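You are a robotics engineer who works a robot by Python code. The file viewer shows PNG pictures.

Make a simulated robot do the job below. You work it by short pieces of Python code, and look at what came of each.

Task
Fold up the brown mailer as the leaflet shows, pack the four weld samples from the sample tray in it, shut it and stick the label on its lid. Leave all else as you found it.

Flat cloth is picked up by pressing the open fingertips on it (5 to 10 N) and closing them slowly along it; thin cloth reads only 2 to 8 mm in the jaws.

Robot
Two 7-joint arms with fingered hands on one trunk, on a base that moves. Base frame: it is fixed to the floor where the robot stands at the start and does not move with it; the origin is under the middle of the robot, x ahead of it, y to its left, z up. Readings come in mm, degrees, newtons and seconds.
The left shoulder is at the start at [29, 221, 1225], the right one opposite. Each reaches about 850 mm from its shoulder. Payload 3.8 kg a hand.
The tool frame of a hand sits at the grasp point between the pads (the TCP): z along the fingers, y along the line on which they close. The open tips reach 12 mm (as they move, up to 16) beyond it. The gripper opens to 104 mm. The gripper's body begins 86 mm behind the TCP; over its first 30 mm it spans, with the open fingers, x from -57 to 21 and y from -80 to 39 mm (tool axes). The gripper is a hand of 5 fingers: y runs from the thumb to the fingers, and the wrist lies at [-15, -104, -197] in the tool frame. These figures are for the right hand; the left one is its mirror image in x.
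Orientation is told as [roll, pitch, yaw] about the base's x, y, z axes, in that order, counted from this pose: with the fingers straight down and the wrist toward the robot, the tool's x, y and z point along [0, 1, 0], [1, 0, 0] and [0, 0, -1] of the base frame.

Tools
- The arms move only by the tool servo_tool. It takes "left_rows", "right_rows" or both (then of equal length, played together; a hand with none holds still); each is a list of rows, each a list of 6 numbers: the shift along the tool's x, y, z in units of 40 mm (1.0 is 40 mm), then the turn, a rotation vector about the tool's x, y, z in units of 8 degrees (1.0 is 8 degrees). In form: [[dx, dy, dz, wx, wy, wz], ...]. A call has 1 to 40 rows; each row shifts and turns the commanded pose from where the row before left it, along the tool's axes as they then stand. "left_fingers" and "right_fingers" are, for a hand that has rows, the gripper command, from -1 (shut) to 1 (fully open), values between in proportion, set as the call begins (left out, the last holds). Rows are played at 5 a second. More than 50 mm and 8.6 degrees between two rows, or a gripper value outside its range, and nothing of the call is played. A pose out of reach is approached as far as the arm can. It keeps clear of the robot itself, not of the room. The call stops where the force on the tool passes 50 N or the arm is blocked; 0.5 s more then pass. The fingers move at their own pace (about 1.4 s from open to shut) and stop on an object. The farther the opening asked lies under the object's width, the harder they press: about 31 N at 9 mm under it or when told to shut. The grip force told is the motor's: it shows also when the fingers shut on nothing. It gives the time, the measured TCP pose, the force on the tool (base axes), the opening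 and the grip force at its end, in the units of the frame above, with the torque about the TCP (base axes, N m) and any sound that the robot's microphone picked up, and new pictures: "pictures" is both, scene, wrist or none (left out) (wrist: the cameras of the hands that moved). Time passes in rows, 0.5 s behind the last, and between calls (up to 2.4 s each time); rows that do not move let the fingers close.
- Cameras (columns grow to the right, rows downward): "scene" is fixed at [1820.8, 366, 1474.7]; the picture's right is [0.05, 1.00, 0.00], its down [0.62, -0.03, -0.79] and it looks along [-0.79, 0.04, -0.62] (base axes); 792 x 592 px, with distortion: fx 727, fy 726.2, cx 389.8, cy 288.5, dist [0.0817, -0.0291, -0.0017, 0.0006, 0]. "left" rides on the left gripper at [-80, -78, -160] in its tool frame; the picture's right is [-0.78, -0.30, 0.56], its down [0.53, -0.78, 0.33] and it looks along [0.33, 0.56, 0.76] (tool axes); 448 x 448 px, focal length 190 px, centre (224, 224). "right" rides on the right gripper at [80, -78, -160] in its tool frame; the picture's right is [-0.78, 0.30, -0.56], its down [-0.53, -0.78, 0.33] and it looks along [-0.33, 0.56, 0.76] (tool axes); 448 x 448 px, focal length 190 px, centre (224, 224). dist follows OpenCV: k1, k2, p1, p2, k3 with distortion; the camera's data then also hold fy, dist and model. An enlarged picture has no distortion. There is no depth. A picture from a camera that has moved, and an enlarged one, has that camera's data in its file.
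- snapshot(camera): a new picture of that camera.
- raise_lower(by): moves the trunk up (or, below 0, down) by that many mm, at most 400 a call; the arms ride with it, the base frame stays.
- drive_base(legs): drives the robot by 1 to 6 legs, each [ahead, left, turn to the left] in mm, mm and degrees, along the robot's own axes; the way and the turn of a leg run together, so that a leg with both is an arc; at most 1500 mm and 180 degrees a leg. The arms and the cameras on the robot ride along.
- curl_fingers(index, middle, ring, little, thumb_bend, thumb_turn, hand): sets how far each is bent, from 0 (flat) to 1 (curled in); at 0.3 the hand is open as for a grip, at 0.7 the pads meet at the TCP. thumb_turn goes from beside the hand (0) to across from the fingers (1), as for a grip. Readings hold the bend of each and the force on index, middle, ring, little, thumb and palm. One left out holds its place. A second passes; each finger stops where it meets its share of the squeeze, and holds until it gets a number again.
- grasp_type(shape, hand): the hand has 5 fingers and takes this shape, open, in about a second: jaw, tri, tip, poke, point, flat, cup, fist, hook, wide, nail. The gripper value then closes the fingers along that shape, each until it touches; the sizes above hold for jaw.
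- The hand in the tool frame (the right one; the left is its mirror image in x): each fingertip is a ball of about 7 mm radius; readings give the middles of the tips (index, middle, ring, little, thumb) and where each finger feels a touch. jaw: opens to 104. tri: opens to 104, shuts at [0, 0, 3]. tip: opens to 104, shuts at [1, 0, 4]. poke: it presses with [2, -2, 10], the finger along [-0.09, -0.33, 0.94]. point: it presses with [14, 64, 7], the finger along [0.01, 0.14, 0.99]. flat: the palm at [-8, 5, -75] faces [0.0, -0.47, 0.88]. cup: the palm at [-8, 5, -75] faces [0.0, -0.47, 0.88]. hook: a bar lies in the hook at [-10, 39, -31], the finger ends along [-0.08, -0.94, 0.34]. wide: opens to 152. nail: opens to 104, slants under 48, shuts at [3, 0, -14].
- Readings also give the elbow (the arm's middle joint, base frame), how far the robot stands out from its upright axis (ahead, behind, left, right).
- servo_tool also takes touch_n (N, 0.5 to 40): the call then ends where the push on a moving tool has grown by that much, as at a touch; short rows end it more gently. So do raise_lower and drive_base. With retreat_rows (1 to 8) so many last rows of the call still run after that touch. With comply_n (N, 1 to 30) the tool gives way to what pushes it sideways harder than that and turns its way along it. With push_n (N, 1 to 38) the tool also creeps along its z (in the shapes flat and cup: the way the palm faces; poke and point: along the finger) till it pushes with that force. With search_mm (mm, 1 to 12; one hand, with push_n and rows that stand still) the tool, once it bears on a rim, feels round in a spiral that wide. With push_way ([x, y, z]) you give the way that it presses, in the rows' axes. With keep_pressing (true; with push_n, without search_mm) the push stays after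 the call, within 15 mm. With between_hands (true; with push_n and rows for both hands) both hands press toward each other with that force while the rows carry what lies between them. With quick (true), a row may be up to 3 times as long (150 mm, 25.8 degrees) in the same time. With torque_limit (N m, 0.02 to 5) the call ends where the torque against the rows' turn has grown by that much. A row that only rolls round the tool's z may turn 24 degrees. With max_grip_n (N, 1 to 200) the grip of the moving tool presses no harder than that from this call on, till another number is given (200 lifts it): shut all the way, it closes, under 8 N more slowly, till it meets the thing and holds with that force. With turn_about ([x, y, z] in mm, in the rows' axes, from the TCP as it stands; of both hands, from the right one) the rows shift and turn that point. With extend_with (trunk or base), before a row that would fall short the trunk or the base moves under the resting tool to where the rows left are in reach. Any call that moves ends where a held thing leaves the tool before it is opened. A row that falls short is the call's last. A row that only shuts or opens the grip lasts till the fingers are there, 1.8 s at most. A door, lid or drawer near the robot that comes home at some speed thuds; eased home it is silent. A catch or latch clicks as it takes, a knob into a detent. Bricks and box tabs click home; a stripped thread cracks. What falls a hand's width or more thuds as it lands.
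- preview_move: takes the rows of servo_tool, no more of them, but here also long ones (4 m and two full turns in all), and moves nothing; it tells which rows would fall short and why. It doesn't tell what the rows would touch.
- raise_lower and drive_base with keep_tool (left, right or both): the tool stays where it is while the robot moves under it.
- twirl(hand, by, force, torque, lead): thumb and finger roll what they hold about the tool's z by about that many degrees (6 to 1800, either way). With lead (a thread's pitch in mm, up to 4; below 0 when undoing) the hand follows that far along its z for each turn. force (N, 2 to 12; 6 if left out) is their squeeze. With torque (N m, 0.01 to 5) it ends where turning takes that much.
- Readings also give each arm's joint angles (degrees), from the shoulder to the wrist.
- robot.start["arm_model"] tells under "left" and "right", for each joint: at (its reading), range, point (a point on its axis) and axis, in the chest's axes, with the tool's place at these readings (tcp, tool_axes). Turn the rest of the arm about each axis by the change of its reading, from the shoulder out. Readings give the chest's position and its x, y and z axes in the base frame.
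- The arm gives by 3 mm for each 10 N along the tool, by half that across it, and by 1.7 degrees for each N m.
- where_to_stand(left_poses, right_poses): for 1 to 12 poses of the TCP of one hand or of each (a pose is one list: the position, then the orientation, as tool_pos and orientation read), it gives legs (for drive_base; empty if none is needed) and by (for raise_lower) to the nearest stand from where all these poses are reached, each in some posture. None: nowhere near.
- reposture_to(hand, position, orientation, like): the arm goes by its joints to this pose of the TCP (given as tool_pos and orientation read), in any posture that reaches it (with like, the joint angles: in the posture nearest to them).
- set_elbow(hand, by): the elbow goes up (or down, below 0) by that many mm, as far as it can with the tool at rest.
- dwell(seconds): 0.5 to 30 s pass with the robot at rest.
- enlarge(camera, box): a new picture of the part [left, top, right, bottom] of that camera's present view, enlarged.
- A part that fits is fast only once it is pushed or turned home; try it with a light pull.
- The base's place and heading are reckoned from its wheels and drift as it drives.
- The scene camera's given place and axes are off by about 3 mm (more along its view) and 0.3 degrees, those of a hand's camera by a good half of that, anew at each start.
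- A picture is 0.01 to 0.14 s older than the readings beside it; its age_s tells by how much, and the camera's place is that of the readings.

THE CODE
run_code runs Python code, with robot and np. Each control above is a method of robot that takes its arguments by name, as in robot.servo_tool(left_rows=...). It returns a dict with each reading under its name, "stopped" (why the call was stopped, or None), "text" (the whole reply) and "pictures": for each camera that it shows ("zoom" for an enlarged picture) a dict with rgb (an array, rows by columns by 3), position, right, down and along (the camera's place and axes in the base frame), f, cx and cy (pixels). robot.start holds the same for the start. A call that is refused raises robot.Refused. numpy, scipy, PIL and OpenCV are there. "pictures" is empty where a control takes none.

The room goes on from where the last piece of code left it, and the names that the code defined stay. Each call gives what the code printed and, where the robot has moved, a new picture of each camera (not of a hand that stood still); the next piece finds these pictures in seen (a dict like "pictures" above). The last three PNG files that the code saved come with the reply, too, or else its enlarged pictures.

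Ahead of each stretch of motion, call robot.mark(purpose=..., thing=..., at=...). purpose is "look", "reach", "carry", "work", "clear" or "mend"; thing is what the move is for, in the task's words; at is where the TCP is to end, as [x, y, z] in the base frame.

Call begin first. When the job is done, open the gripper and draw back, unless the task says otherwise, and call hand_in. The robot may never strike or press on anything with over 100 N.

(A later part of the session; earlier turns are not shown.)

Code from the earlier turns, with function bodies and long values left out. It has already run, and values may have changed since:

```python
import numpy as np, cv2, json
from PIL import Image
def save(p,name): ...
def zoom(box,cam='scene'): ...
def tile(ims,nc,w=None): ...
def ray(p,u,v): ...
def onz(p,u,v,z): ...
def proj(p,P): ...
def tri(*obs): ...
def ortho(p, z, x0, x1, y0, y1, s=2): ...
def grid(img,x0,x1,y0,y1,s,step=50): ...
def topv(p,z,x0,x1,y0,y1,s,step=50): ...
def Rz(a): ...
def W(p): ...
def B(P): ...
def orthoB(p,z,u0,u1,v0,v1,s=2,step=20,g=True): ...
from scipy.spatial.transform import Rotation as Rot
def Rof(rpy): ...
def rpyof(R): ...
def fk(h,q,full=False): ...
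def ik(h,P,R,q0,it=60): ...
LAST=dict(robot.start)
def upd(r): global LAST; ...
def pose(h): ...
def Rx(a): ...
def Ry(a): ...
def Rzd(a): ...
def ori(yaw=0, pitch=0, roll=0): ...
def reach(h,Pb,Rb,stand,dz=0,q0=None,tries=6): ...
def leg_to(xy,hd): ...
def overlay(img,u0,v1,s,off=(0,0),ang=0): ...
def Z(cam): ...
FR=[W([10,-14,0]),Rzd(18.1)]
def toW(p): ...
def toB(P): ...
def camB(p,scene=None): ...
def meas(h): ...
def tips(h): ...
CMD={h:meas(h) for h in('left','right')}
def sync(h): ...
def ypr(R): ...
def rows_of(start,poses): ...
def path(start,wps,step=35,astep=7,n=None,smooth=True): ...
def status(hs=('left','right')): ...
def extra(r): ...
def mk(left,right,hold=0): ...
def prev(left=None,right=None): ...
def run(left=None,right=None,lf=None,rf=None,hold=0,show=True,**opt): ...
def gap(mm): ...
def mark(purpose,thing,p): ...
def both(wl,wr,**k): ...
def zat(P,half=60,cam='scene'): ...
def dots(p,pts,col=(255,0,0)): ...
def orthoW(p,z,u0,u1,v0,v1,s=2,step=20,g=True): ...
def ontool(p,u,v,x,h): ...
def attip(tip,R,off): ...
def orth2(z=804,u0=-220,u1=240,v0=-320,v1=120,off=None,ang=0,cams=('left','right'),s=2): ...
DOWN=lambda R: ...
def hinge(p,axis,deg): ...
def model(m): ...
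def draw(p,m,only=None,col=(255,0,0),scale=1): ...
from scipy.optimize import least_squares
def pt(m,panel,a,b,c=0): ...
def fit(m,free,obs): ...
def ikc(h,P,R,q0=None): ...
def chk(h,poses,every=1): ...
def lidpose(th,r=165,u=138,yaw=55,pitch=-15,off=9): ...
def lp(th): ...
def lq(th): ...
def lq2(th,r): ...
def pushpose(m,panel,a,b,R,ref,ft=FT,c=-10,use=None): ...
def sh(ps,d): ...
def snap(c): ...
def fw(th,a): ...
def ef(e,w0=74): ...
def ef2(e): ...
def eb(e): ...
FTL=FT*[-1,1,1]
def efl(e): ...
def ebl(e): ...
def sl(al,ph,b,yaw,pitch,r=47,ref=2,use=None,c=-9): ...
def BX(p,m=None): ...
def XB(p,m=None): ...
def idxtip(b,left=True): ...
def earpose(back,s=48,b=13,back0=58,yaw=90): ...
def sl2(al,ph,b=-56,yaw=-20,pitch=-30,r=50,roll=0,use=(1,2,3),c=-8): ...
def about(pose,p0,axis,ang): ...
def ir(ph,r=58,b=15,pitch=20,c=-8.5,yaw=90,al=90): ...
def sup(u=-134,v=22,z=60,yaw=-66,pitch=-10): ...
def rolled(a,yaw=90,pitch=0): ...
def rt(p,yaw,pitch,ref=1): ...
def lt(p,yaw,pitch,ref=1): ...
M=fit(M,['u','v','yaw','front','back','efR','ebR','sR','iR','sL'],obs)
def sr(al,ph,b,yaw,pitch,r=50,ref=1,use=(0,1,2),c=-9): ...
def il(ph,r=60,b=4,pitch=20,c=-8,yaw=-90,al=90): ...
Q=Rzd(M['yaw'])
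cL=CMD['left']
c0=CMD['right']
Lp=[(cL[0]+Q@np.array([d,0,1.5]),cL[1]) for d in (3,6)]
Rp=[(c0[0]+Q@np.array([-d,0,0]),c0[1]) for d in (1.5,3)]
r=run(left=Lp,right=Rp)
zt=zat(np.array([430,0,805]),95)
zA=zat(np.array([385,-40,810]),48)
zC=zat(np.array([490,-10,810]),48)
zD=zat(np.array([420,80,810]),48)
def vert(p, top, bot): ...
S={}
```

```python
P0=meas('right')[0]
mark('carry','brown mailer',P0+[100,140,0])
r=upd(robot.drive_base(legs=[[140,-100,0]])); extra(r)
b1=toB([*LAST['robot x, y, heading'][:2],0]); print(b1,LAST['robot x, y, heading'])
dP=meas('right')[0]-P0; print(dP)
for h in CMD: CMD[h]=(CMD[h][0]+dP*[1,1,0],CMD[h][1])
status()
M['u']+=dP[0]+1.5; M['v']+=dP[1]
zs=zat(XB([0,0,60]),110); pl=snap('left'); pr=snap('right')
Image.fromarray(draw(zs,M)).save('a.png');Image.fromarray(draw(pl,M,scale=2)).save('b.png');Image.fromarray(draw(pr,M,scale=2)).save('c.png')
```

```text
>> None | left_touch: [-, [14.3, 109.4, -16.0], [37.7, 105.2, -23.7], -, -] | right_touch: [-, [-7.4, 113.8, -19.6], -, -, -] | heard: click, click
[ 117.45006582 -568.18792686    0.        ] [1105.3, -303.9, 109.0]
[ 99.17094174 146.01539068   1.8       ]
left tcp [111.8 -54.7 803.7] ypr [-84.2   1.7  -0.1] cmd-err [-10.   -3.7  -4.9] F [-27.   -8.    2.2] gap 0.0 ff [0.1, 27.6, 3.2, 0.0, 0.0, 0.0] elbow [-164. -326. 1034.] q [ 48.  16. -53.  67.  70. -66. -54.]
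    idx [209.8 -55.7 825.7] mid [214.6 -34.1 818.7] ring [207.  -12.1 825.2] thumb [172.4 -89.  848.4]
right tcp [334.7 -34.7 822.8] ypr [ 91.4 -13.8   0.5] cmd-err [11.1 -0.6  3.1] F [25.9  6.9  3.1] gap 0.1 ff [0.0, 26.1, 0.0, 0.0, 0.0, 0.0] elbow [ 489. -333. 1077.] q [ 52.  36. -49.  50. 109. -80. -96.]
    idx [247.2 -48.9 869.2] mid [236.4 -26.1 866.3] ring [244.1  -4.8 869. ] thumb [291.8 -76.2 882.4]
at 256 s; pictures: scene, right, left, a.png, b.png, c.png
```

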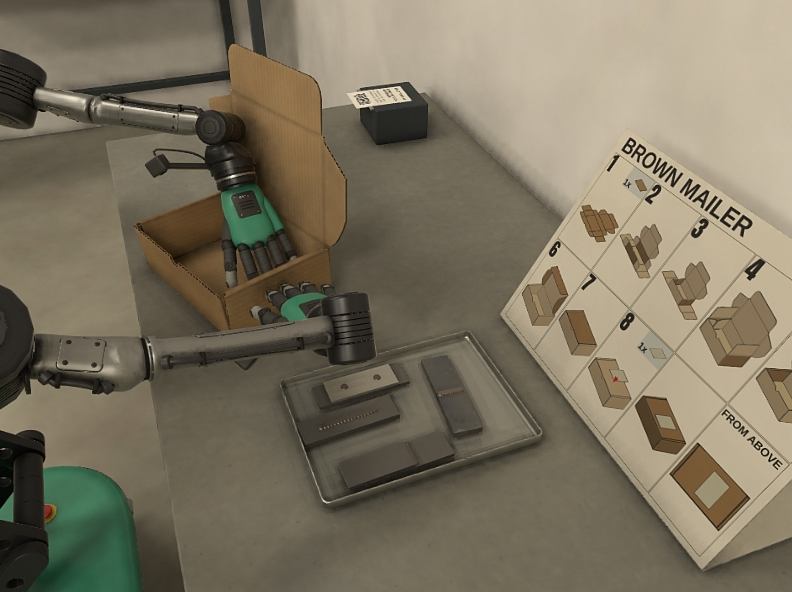

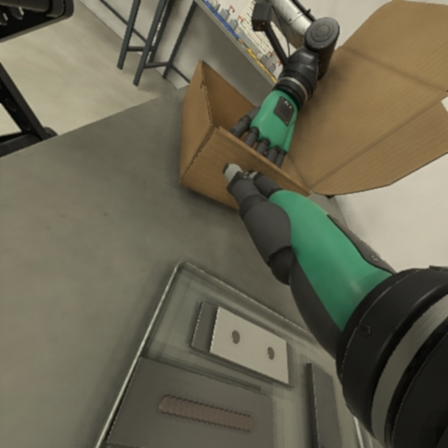

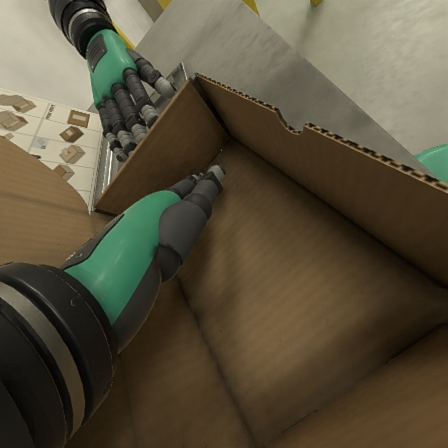

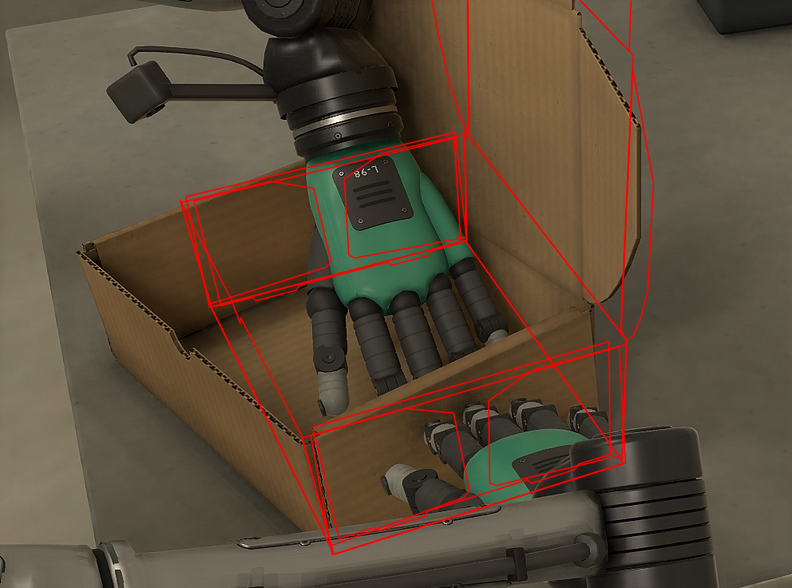

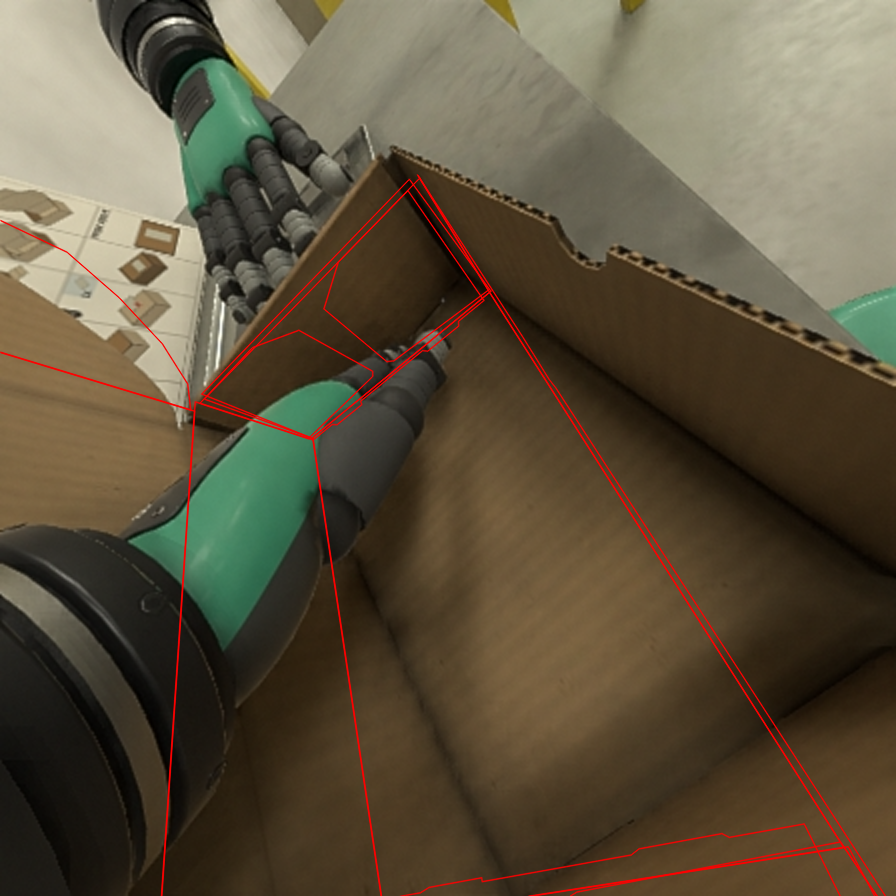

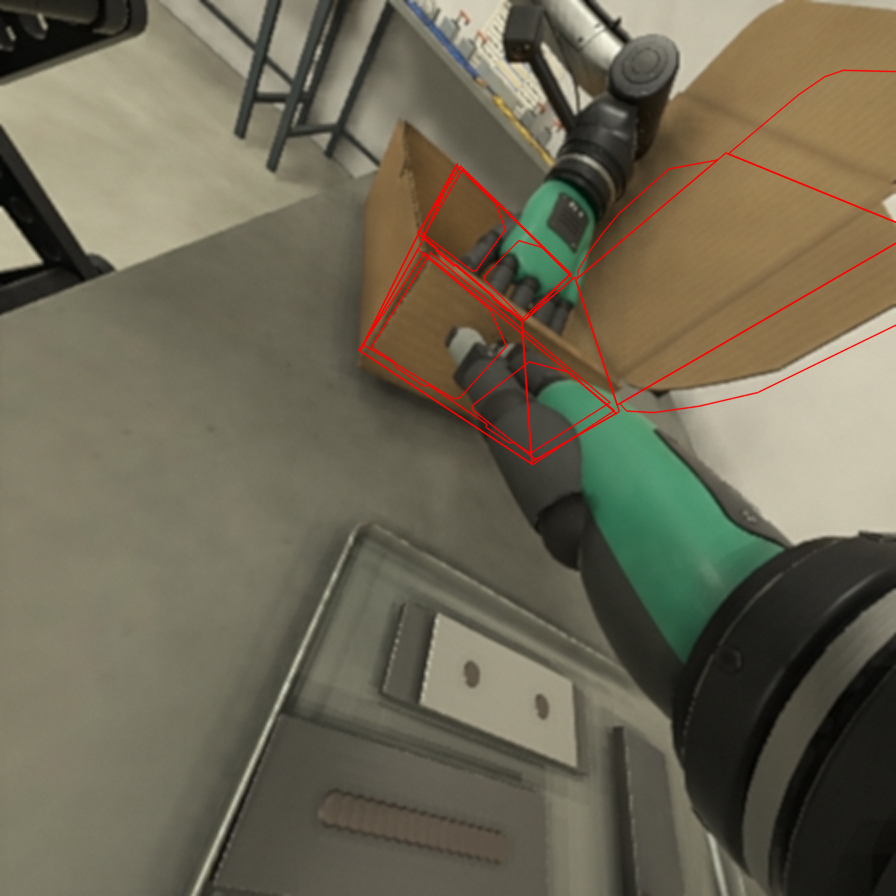

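```python
M0=dict(M); M.update(yaw=22,u=M['u']+8,v=M['v']-32)
obs=[(zs,'front',-121.5,-159,79,252),(zs,'front',121.5,-159,305,442),(zs,'base',-124,-82,112,355),(zs,'sR',202,82,593,306),(zs,'sR',202,-82,318,441),(zs,'sL',-202,-82,90,243),(zs,'lid',114,318,581,13),
(pl,'front',121.5,-159,196,74.5),(pl,'back',121.5,160,96,208),(pl,'base',116,-79,231,140),(pl,'base',116,79,178,277),
(pr,'front',-121.5,-159,201,60),(pr,'base',124,-82,181,184),(pr,'front',121.5,-159,213,122),(pr,'back',121.5,160,310,194)]
M=fit(M,['u','v','yaw','z','front','back','sR','sL','lid'],obs)
Image.fromarray(draw(zs,M)).save('a.png')
save(zat(XB([118,-43,3]),24,'left'),'b.png')
save(zat(XB([-118,-43,5]),24),'c.png')
```

```text
{'u': 101.5, 'v': -76.6, 'yaw': 20.6, 'z': 807.2, 'front': 84.4, 'back': 81.7, 'sR': 93.5, 'sL': 94.8, 'lid': 7.9} res mm [  0.2  -6.8   5.5   2.1   2.7  -4.8  -1.8   0.8   3.2  -2.4   2.3  -2.3
   2.6   6.9   2.4   3.   -3.6   9.9   4.5   3.  -12.7 -26.6   0.2 -11.4
   0.8  -8.3  -5.6  11.8  -4.6  -4.7]
at 256 s; pictures: a.png, b.png, c.png
```

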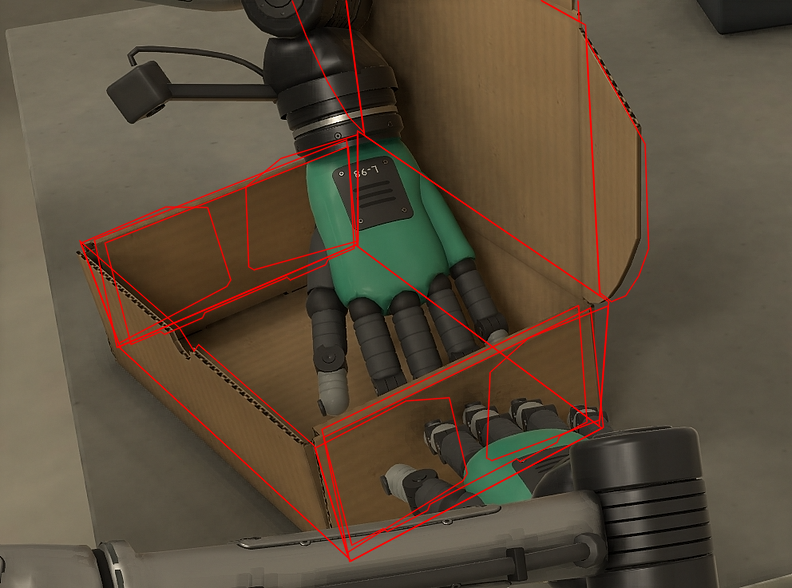

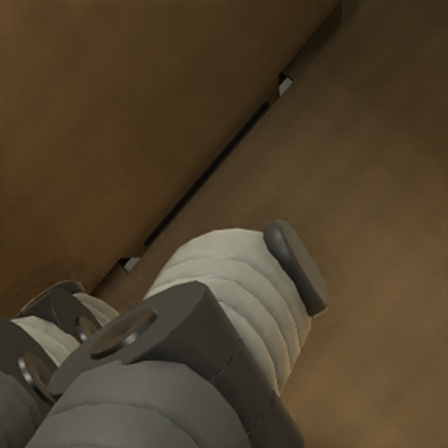

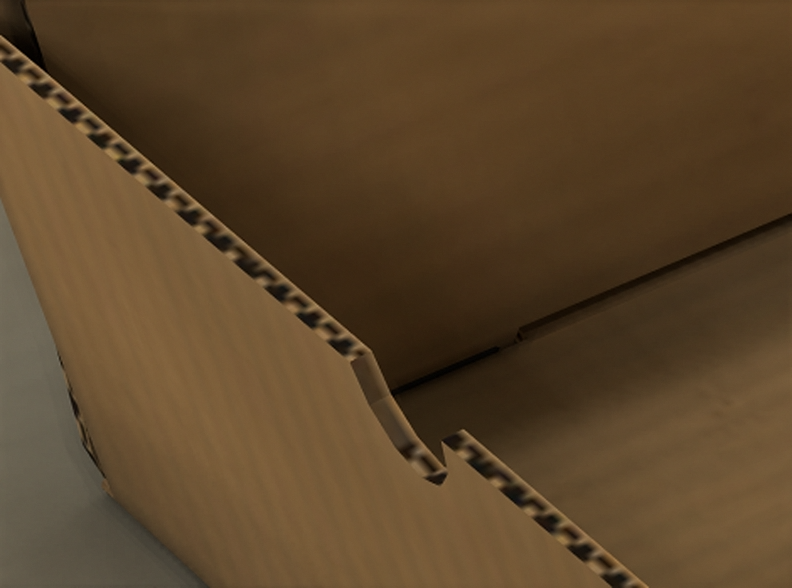

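```python
_model0=model
def model(m):
    V,T=_model0(m); rx,ry=m.get('rx',0),m.get('ry',0)
    if rx==0 and ry==0: return V,T
    B=T['base']; E=np.eye(4); E[:3,:3]=Rot.from_rotvec(np.radians([rx,ry,0])).as_matrix(); X=B@E@np.linalg.inv(B)
    return {k:v@X[:3,:3].T+X[:3,3] for k,v in V.items()},{k:X@t for k,t in T.items()}
M.update(rx=0.1,ry=-3,sL=90,sR=90)
M=fit(M,['u','v','yaw','z','rx','ry','front','back','sR','lid'],obs)
Image.fromarray(draw(zs,M)).save('a.png');Image.fromarray(draw(pl,M,scale=2)).save('b.png');Image.fromarray(draw(pr,M,scale=2)).save('c.png')
Tb=np.linalg.inv(model(M)[1]['base'])
for h in ('left','right'): print([(Tb@np.r_[t,1])[:3].round(1).tolist() for t in tips(h)])
```

```text
{'u': 104.4, 'v': -76.3, 'yaw': 20.5, 'z': 804.4, 'rx': -0.8, 'ry': -2.0, 'front': 84.0, 'back': 81.6, 'sR': 92.7, 'lid': 7.8} res mm [  1.6  -1.4   4.5  -0.4   4.9   1.8  -0.7   1.    3.5  -4.4   0.8  -0.1
   1.3   3.7   1.4   1.   -3.9   9.9   3.4   1.3 -13.  -27.9  -4.1  -2.6
   1.6  -9.   -3.    5.8  -3.9  -4.6]
[[106.6, -17.9, 17.4], [118.5, 0.8, 10.2], [119.2, 23.9, 17.0], [105.1, 50.8, 31.4], [60.8, -36.3, 41.4]]
[[145.5, -25.2, 59.4], [143.3, -0.0, 57.0], [158.1, 17.2, 59.3], [190.5, 30.9, 64.4], [178.2, -66.6, 70.9]]
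at 256 s; pictures: a.png, b.png, c.png
```

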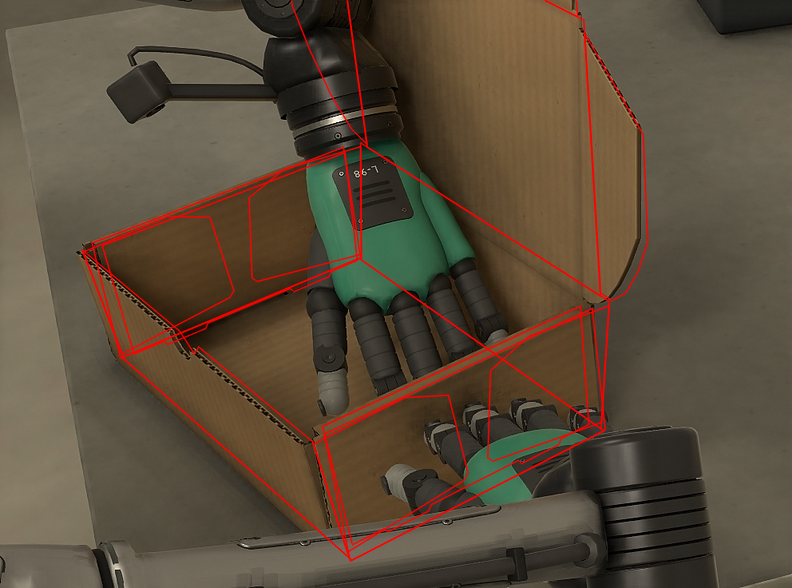

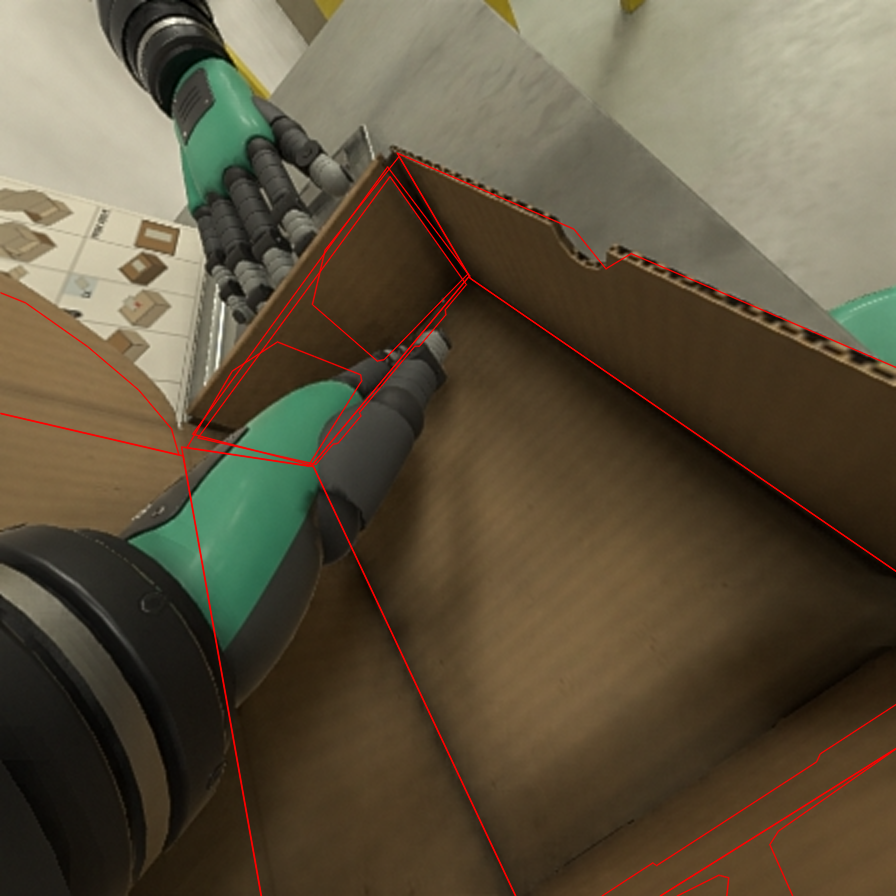

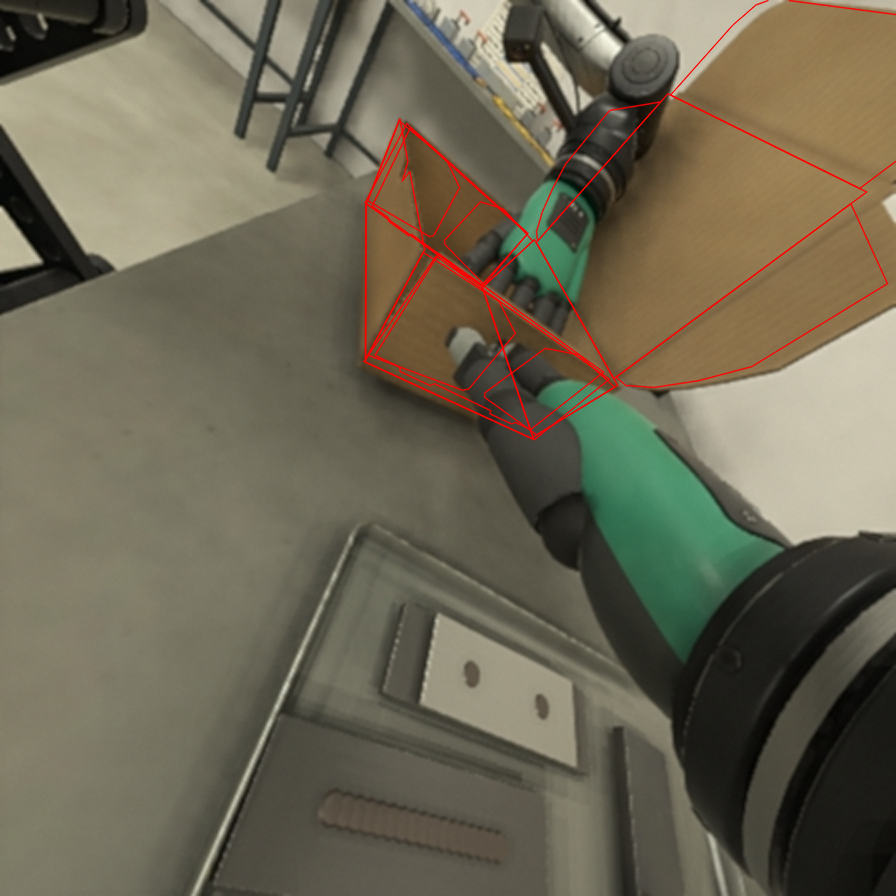

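```python
zr=zat(np.array([385,18,812]),70,'right'); save(zr,'a.png')
zA2=zat(np.array([390,18,810]),45); save(zA2,'b.png')
T=tips('left'); z3=zat((T[4]+tips('right')[4])/2,32)
im=z3['rgb'].copy()
for P in (T[4],tips('right')[4]):
    u,v=proj(z3,P)[0]; cv2.circle(im,(int(u),int(v)),3,(255,0,0),-1); print(u,v)
Image.fromarray(im).save('c.png')
```

```text
284.4344933714033 163.06211456711833
527.3848681024417 442.08113198868074
at 256 s; pictures: a.png, b.png, c.png
```

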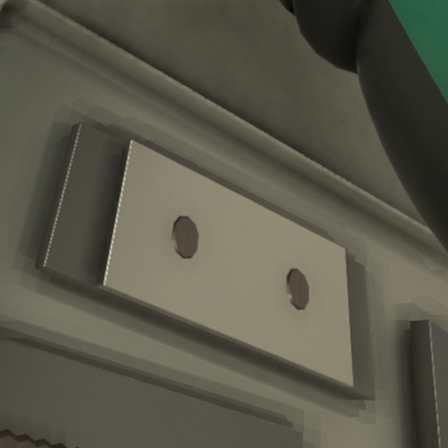

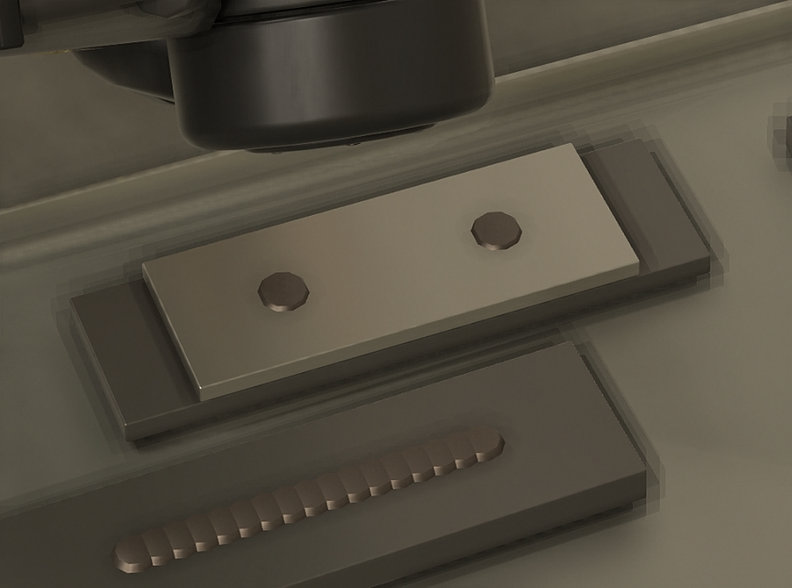

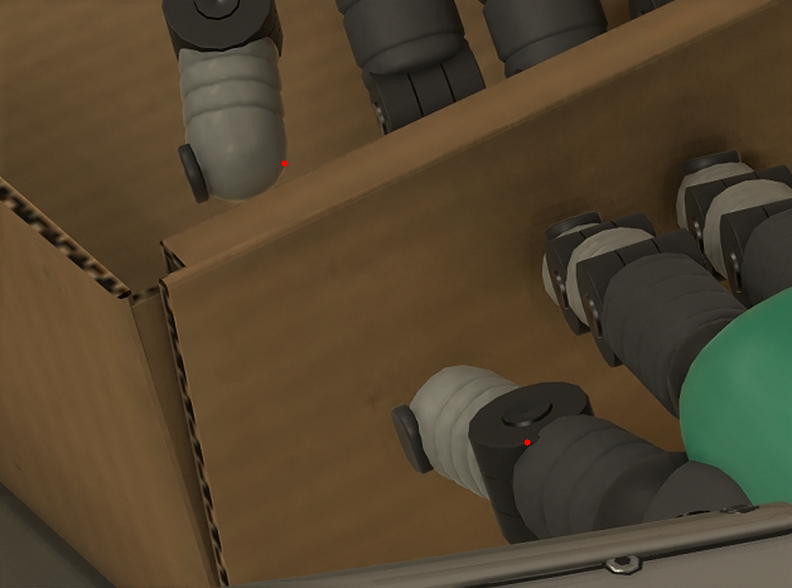

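```python
pairs=[((131,141),(142,263)),((104,285),(201,388)),((353,387),(639,262)),((346,249),(571,143)),((78,124),(70,297)),((43,267),(126,424)),((186,237),(283,288)),((298,289),(497,228))]
marks=[(tips('left')[4],z3,(236,152)),(tips('right')[4],z3,(460,415))]
def register(pairs,camH,camS,marks,c=np.array([300.,-20,0]),wyaw=3):
    def X(x,P): return (np.array(P)-c)@Rzd(x[2]).T+c+[x[0],x[1],x[3]]
    def res(x):
        out=[]
        for ph,ps in pairs:
            o1,d1=ray(camH,*ph); o2,d2=ray(camS,*ps); o1=X(x,o1); d1=Rzd(x[2])@d1
            n=np.cross(d1,d2); out.append((o2-o1)@n/np.linalg.norm(n))
        for P,cam,uv in marks:
            o,d=ray(cam,*uv); e=X(x,P)-o; out+=list(e-(e@d)*d)
        return np.r_[out,x[2]*wyaw,x[3]*1.0]
    s=least_squares(res,np.zeros(4)); print(s.x.round(2),s.fun.round(1)); return s.x,c
x,c=register(pairs,zr,zA2,marks)
def applyreg(x,c):
    # new work coords = Rz(x2)(old-c)+c+d
    Rq=Rzd(x[2]); d=np.array([x[0],x[1],0])
    newR=FR[1]@Rq.T; new0=FR[0]+FR[1]@c-newR@(c+d)
    for h in CMD: CMD[h]=(Rq@(CMD[h][0]-c)+c+d,Rq@CMD[h][1])
    FR[0]=new0; FR[1]=newR
applyreg(x,c)
zr=zat(np.array([385,18,812]),70,'right'); print(np.array(zr['position']).round(1))
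pl=snap('left'); pr=snap('right')
obs=[(zs if o[0] is zs else (pl if o[2:4] in [(116,-79),(116,79)] or (o[4],o[5]) in [(196,74.5),(96,208)] else pr),)+o[1:] for o in obs]
obs=[o for o in obs if (o[4],o[5])!=(178,277)]
M=fit(M,['u','v','yaw','z','rx','ry','front','back','sR','lid'],obs)
Tb=np.linalg.inv(model(M)[1]['base'])
for h in ('left','right'): print([(Tb@np.r_[t,1])[:3].round(1).tolist() for t in tips(h)])
Image.fromarray(draw(zs,M)).save('a.png');Image.fromarray(draw(pl,M,scale=2)).save('b.png');Image.fromarray(draw(pr,M,scale=2)).save('c.png')
```

```text
[-8.99 -5.74  0.25 -0.27] [ 0.2  0.1 -0.2 -0.6  1.2  0.4  0.4  0.4 -1.1 -0.2  1.4  0.4  1.5 -0.2
  0.8 -0.3]
[ 442.8 -116.6  960.4]
{'u': 106.5, 'v': -79.2, 'yaw': 19.8, 'z': 806.8, 'rx': -1.0, 'ry': -2.6, 'front': 83.6, 'back': 87.8, 'sR': 88.5, 'lid': -2.6} res mm [-1.4 -2.1 -2.6 -2.   2.8  1.4 -0.4  3.1  1.  -3.3 -1.5 -1.   0.   0.2
 -1.9 -4.2 -3.6 -0.   0.3 -3.  -1.   0.9  0.3 -2.5 -1.4  5.5 -0.2 -1.2]
[[95.5, -15.9, 14.3], [107.0, 2.9, 7.1], [107.4, 26.0, 14.0], [93.0, 52.7, 28.6], [50.2, -35.2, 38.8]]
[[135.0, -22.8, 55.9], [132.3, 2.4, 53.7], [146.8, 19.8, 55.9], [179.1, 34.1, 60.7], [168.4, -63.7, 67.0]]
at 256 s; pictures: a.png, b.png, c.png
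```

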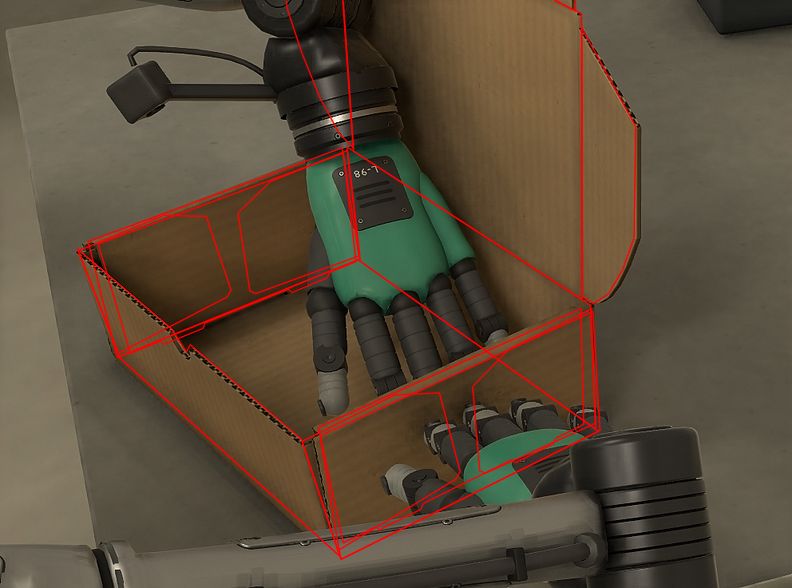

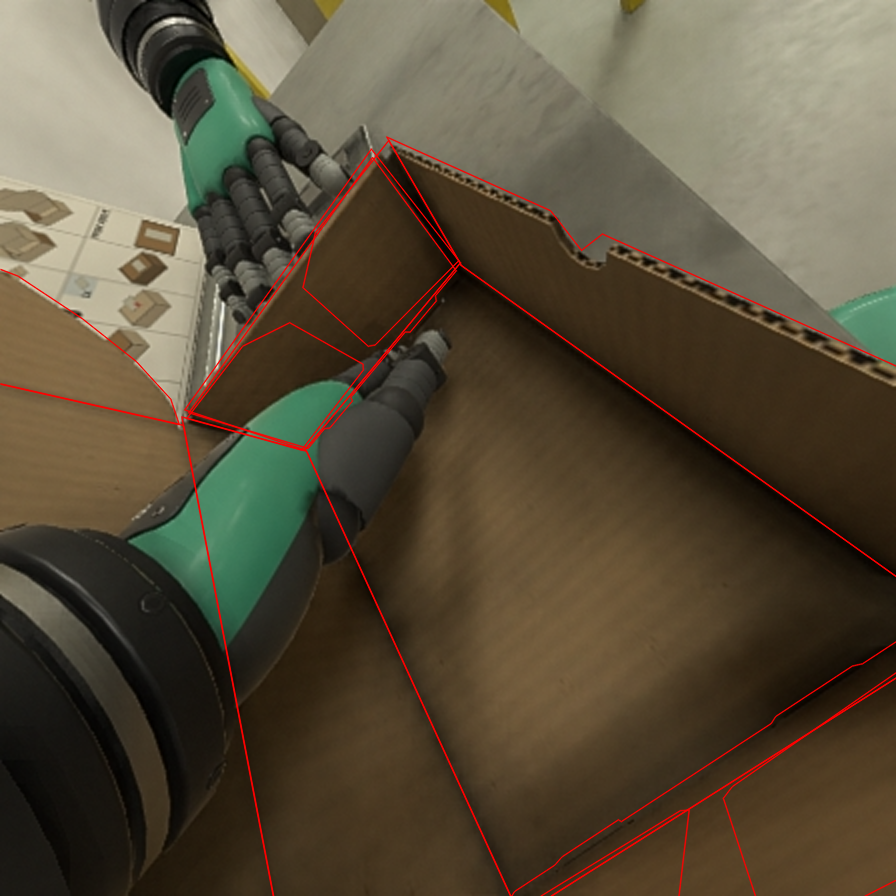

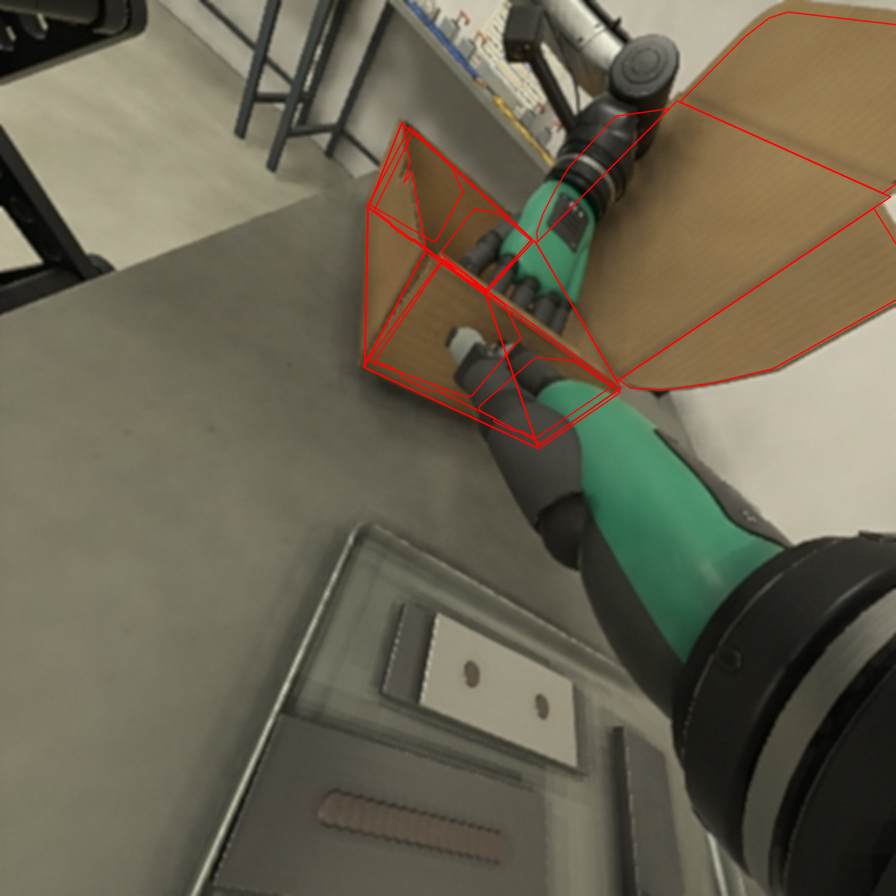

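```python
M.update(rx=0,ry=0,z=803.5,u=105,v=-79.5,yaw=20,sR=90,back=86,front=85,lid=-1)
Q=Rzd(M['yaw']); cL=CMD['left']; cR=CMD['right']
Lp=[(cL[0]+Q@np.array(d,float),cL[1]) for d in [(-5,0,0),(-11,0,0),(-17,-1,1),(-26,-3,5)]]
Rp=[(cR[0]+Q@np.array(d,float),cR[1]) for d in [(5,0,0),(11,0,0),(17,0,0),(26,0,2)]]
aboveL=(XB([-121,-8,118]),ori(M['yaw']-90,0))
hovR=(np.array([405.,-110,930]),ori(90,0))
wl=[lt((55,-12,62),-97,2),lt((10,-4,120),-92,0),aboveL]; wr=[hovR]
n=max(len(path(Lp[-1],wl,step=34)),len(path(Rp[-1],wr,step=34)))
Lp+=path(Lp[-1],wl,n=n); Rp+=path(Rp[-1],wr,n=n)
Tb=lambda P: BX(P).round()
for P,R in Lp: print(Tb(P+R@FTL[1]),Tb(P+R@[0,-45,-70]),Tb(P+R@[15,-104,-197]))
prev(left=Lp,right=Rp)
```

```text
[116.   1.  21.] [-31.  28.  77.] [-80.  56. 206.]
[110.   1.  21.] [-37.  28.  77.] [-86.  56. 206.]
[104.   0.  22.] [-43.  27.  78.] [-92.  55. 207.]
[95. -2. 26.] [-52.  25.  82.] [-101.   53.  211.]
[77. -9. 41.] [-72.   9.  96.] [-123.   34.  225.]
[ 59. -12.  58.] [-91.  -2. 113.] [-143.   20.  242.]
[ 42. -11.  78.] [-108.   -7.  132.] [-162.   14.  260.]
[ 26.  -8. 101.] [-126.   -8.  153.] [-182.   10.  281.]
[  7.  -3. 122.] [-144.   -9.  172.] [-203.    8.  299.]
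[-14.   2. 138.] [-166.   -8.  188.] [-225.    7.  315.]
every row is in reach
left fingertips at the last pose, as now bent (base frame): [[942.0, 134.0, 946.0], [935.0, 155.0, 938.0], [916.0, 169.0, 945.0], [886.0, 173.0, 958.0], [928.0, 86.0, 968.0]]
right fingertips at the last pose, as now bent (base frame): [[1156.0, 185.0, 955.0], [1140.0, 204.0, 950.0], [1141.0, 227.0, 955.0], [1156.0, 256.0, 967.0], [1202.0, 170.0, 978.0]]
at 256 s; pictures: scene
```

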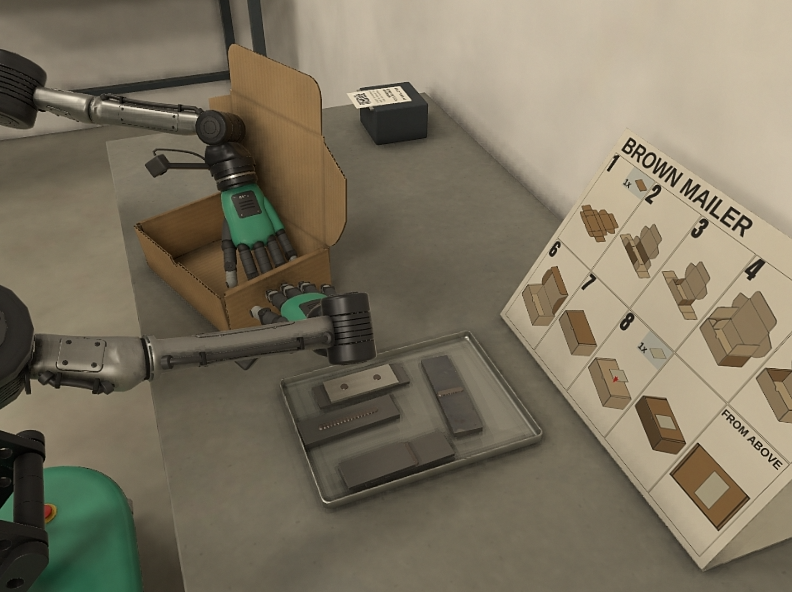

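```python
mark('clear','mailer right wall',Lp[4][0])
r=run(left=Lp[:5],right=Rp[:5])
pl=snap('left'); Image.fromarray(draw(pl,M,scale=2)).save('a.png')
tR=zat(XB([118,-43,3]),20,'left'); tL=zat(XB([-118,-43,3]),40,'left')
save(tR,'b.png'); save(zat(XB([-118,43,3]),16),'c.png')
```

```text
>> None | left joints allow a turn about the tool's z of: [80.0, -160.0] | right joints allow a turn about the tool's z of: [260.0, -40.0]
left tcp [ 78.9 -91.5 826. ] ypr [-80.9   1.9  -0.2] cmd-err [ 2.6 -2.6 -2.3] F [ 0.  -0.2 -0.6] gap 96.1 ff [0.0, 0.0, 0.0, 0.0, 0.0, 0.1] elbow [-216. -355. 1026.] q [ 44.  25. -51.  83.  69. -68. -45.]
    idx [177.  -87.3 846.5] mid [180.2 -63.9 839.6] ring [170.2 -43.9 846.8] thumb [ 141.5 -122.1  870.6]
right tcp [350.6 -45.  841.1] ypr [ 93.4 -10.2   0.1] cmd-err [ 0.5 -1.   1.4] F [ 0.4 -0.3 -0.3] gap 0.1 ff [0.1, 0.0, 0.0, 0.0, 0.0, 0.0] elbow [ 498. -347. 1080.] q [ 52.  41. -49.  55. 107. -82. -94.]
    idx [260.9 -62.5 881.8] mid [248.9 -40.7 880.8] ring [256.4 -18.5 881.8] thumb [305.5 -88.5 897.6]
at 257 s; pictures: scene, right, left, a.png, b.png, c.png
```

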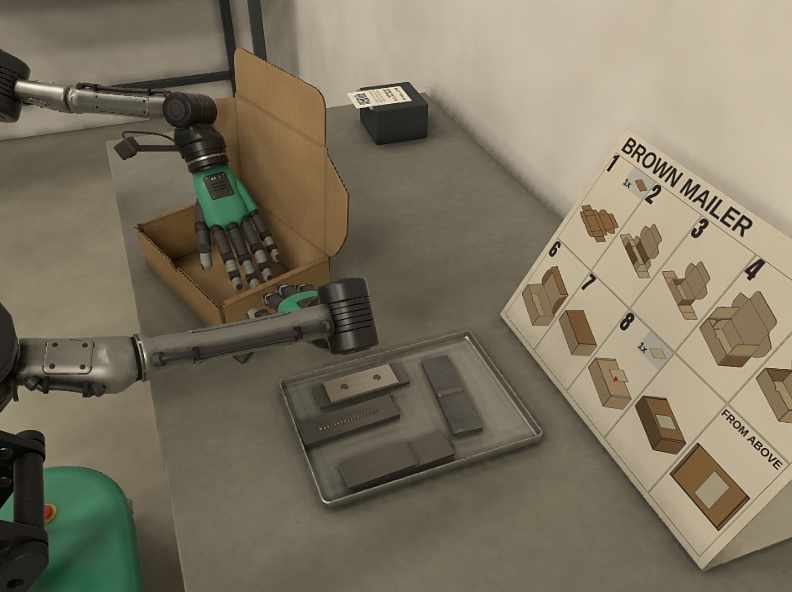

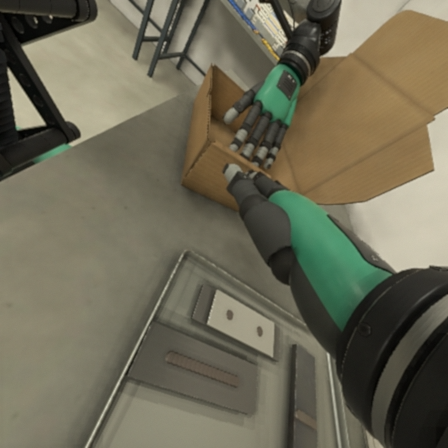

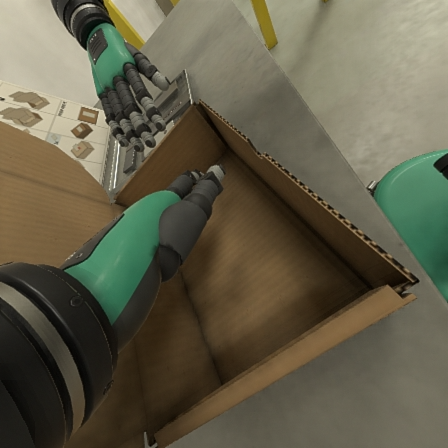

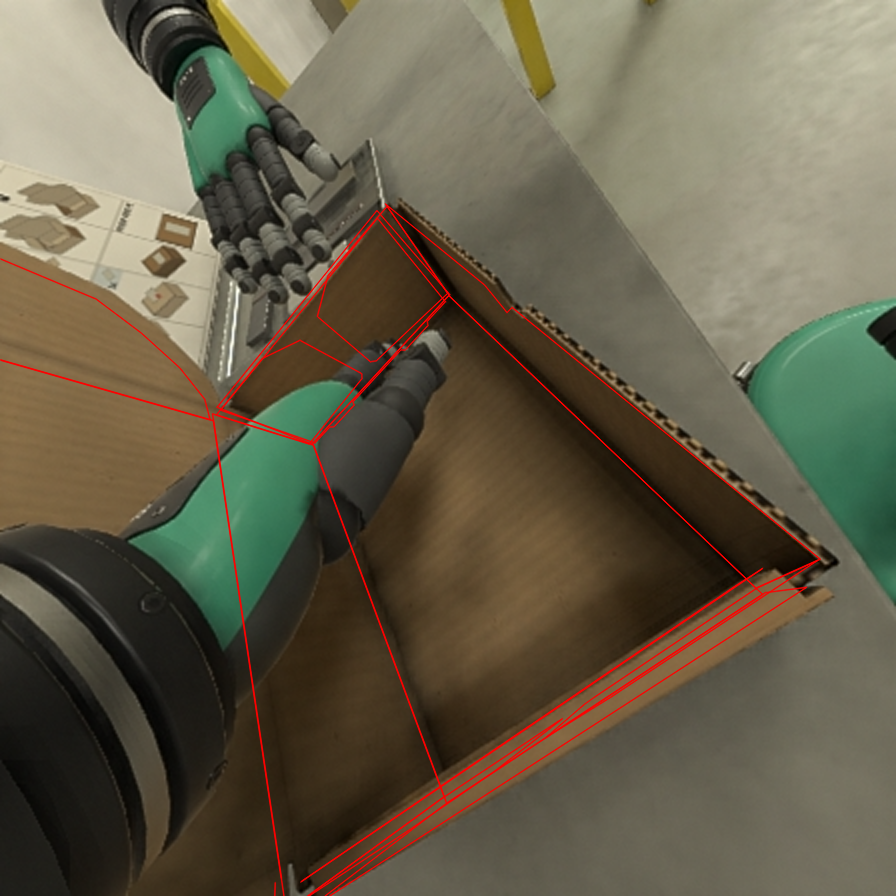

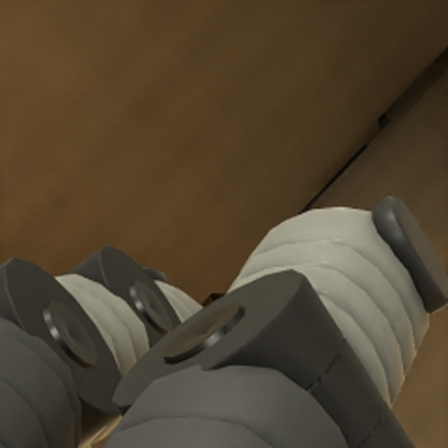

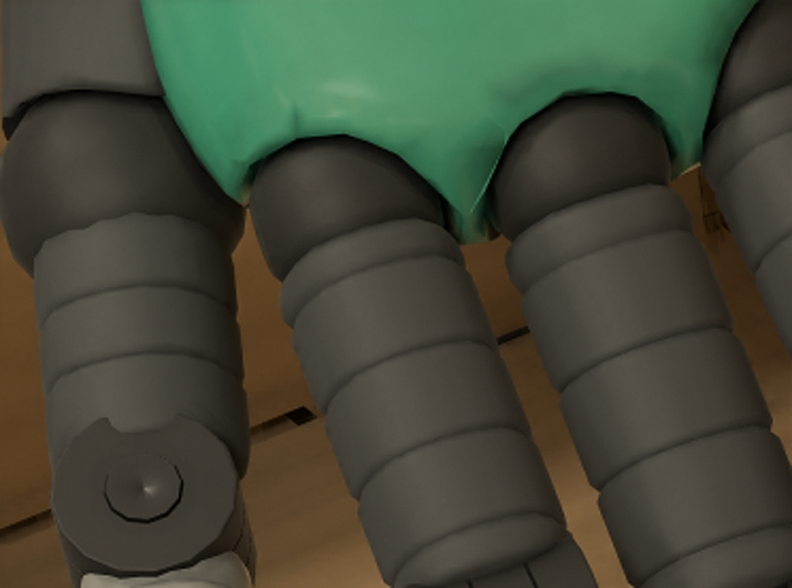

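```python
mark('reach','mailer left wall',Lp[-1][0])
r=run(left=Lp[5:],right=Rp[5:])
r=upd(robot.grasp_type(shape='jaw',hand='left')); extra(r)
zs=zat(XB([0,0,60]),110); pl=snap('left'); pr=snap('right')
Image.fromarray(draw(zs,M)).save('a.png');Image.fromarray(draw(pl,M,scale=2)).save('b.png');Image.fromarray(draw(pr,M,scale=2)).save('c.png')
```

```text
>> None | left joints allow a turn about the tool's z of: [160.0, -100.0] | right joints allow a turn about the tool's z of: [220.0, -110.0]
left tcp [  -4.7 -129.5  921.6] ypr [-70.1  -0.1   0.1] cmd-err [ 1.2 -1.1  0.1] F [-0.1  1.3 -0.3] gap 96.1 ff [0.0, 0.0, 0.0, 0.0, 0.1, 0.0] elbow [-306. -409. 1056.] q [ 38.  45. -40. 109.  73. -71. -29.]
    idx [  90.2 -107.4  945.4] mid [ 88.5 -84.2 936.7] ring [ 75.5 -66.  945.9] thumb [  61.1 -148.6  967.9]
right tcp [ 406.9 -113.2  931.7] ypr [90.   0.3  0.1] cmd-err [ 1.9 -3.2  1.7] F [-0.1 -0.1 -1.4] gap 0.1 ff [0.1, 0.1, 0.0, 0.0, 0.0, 0.1] elbow [ 584. -419. 1137.] q [ 48.  65. -46.  89. 108. -80. -76.]
    idx [ 310.4 -125.4  955.2] mid [ 300.7 -103.4  951.4] ring [308.6 -81.2 954.8] thumb [ 349.8 -154.   978.6]
at 260 s; pictures: scene, right, left, a.png, b.png, c.png
```

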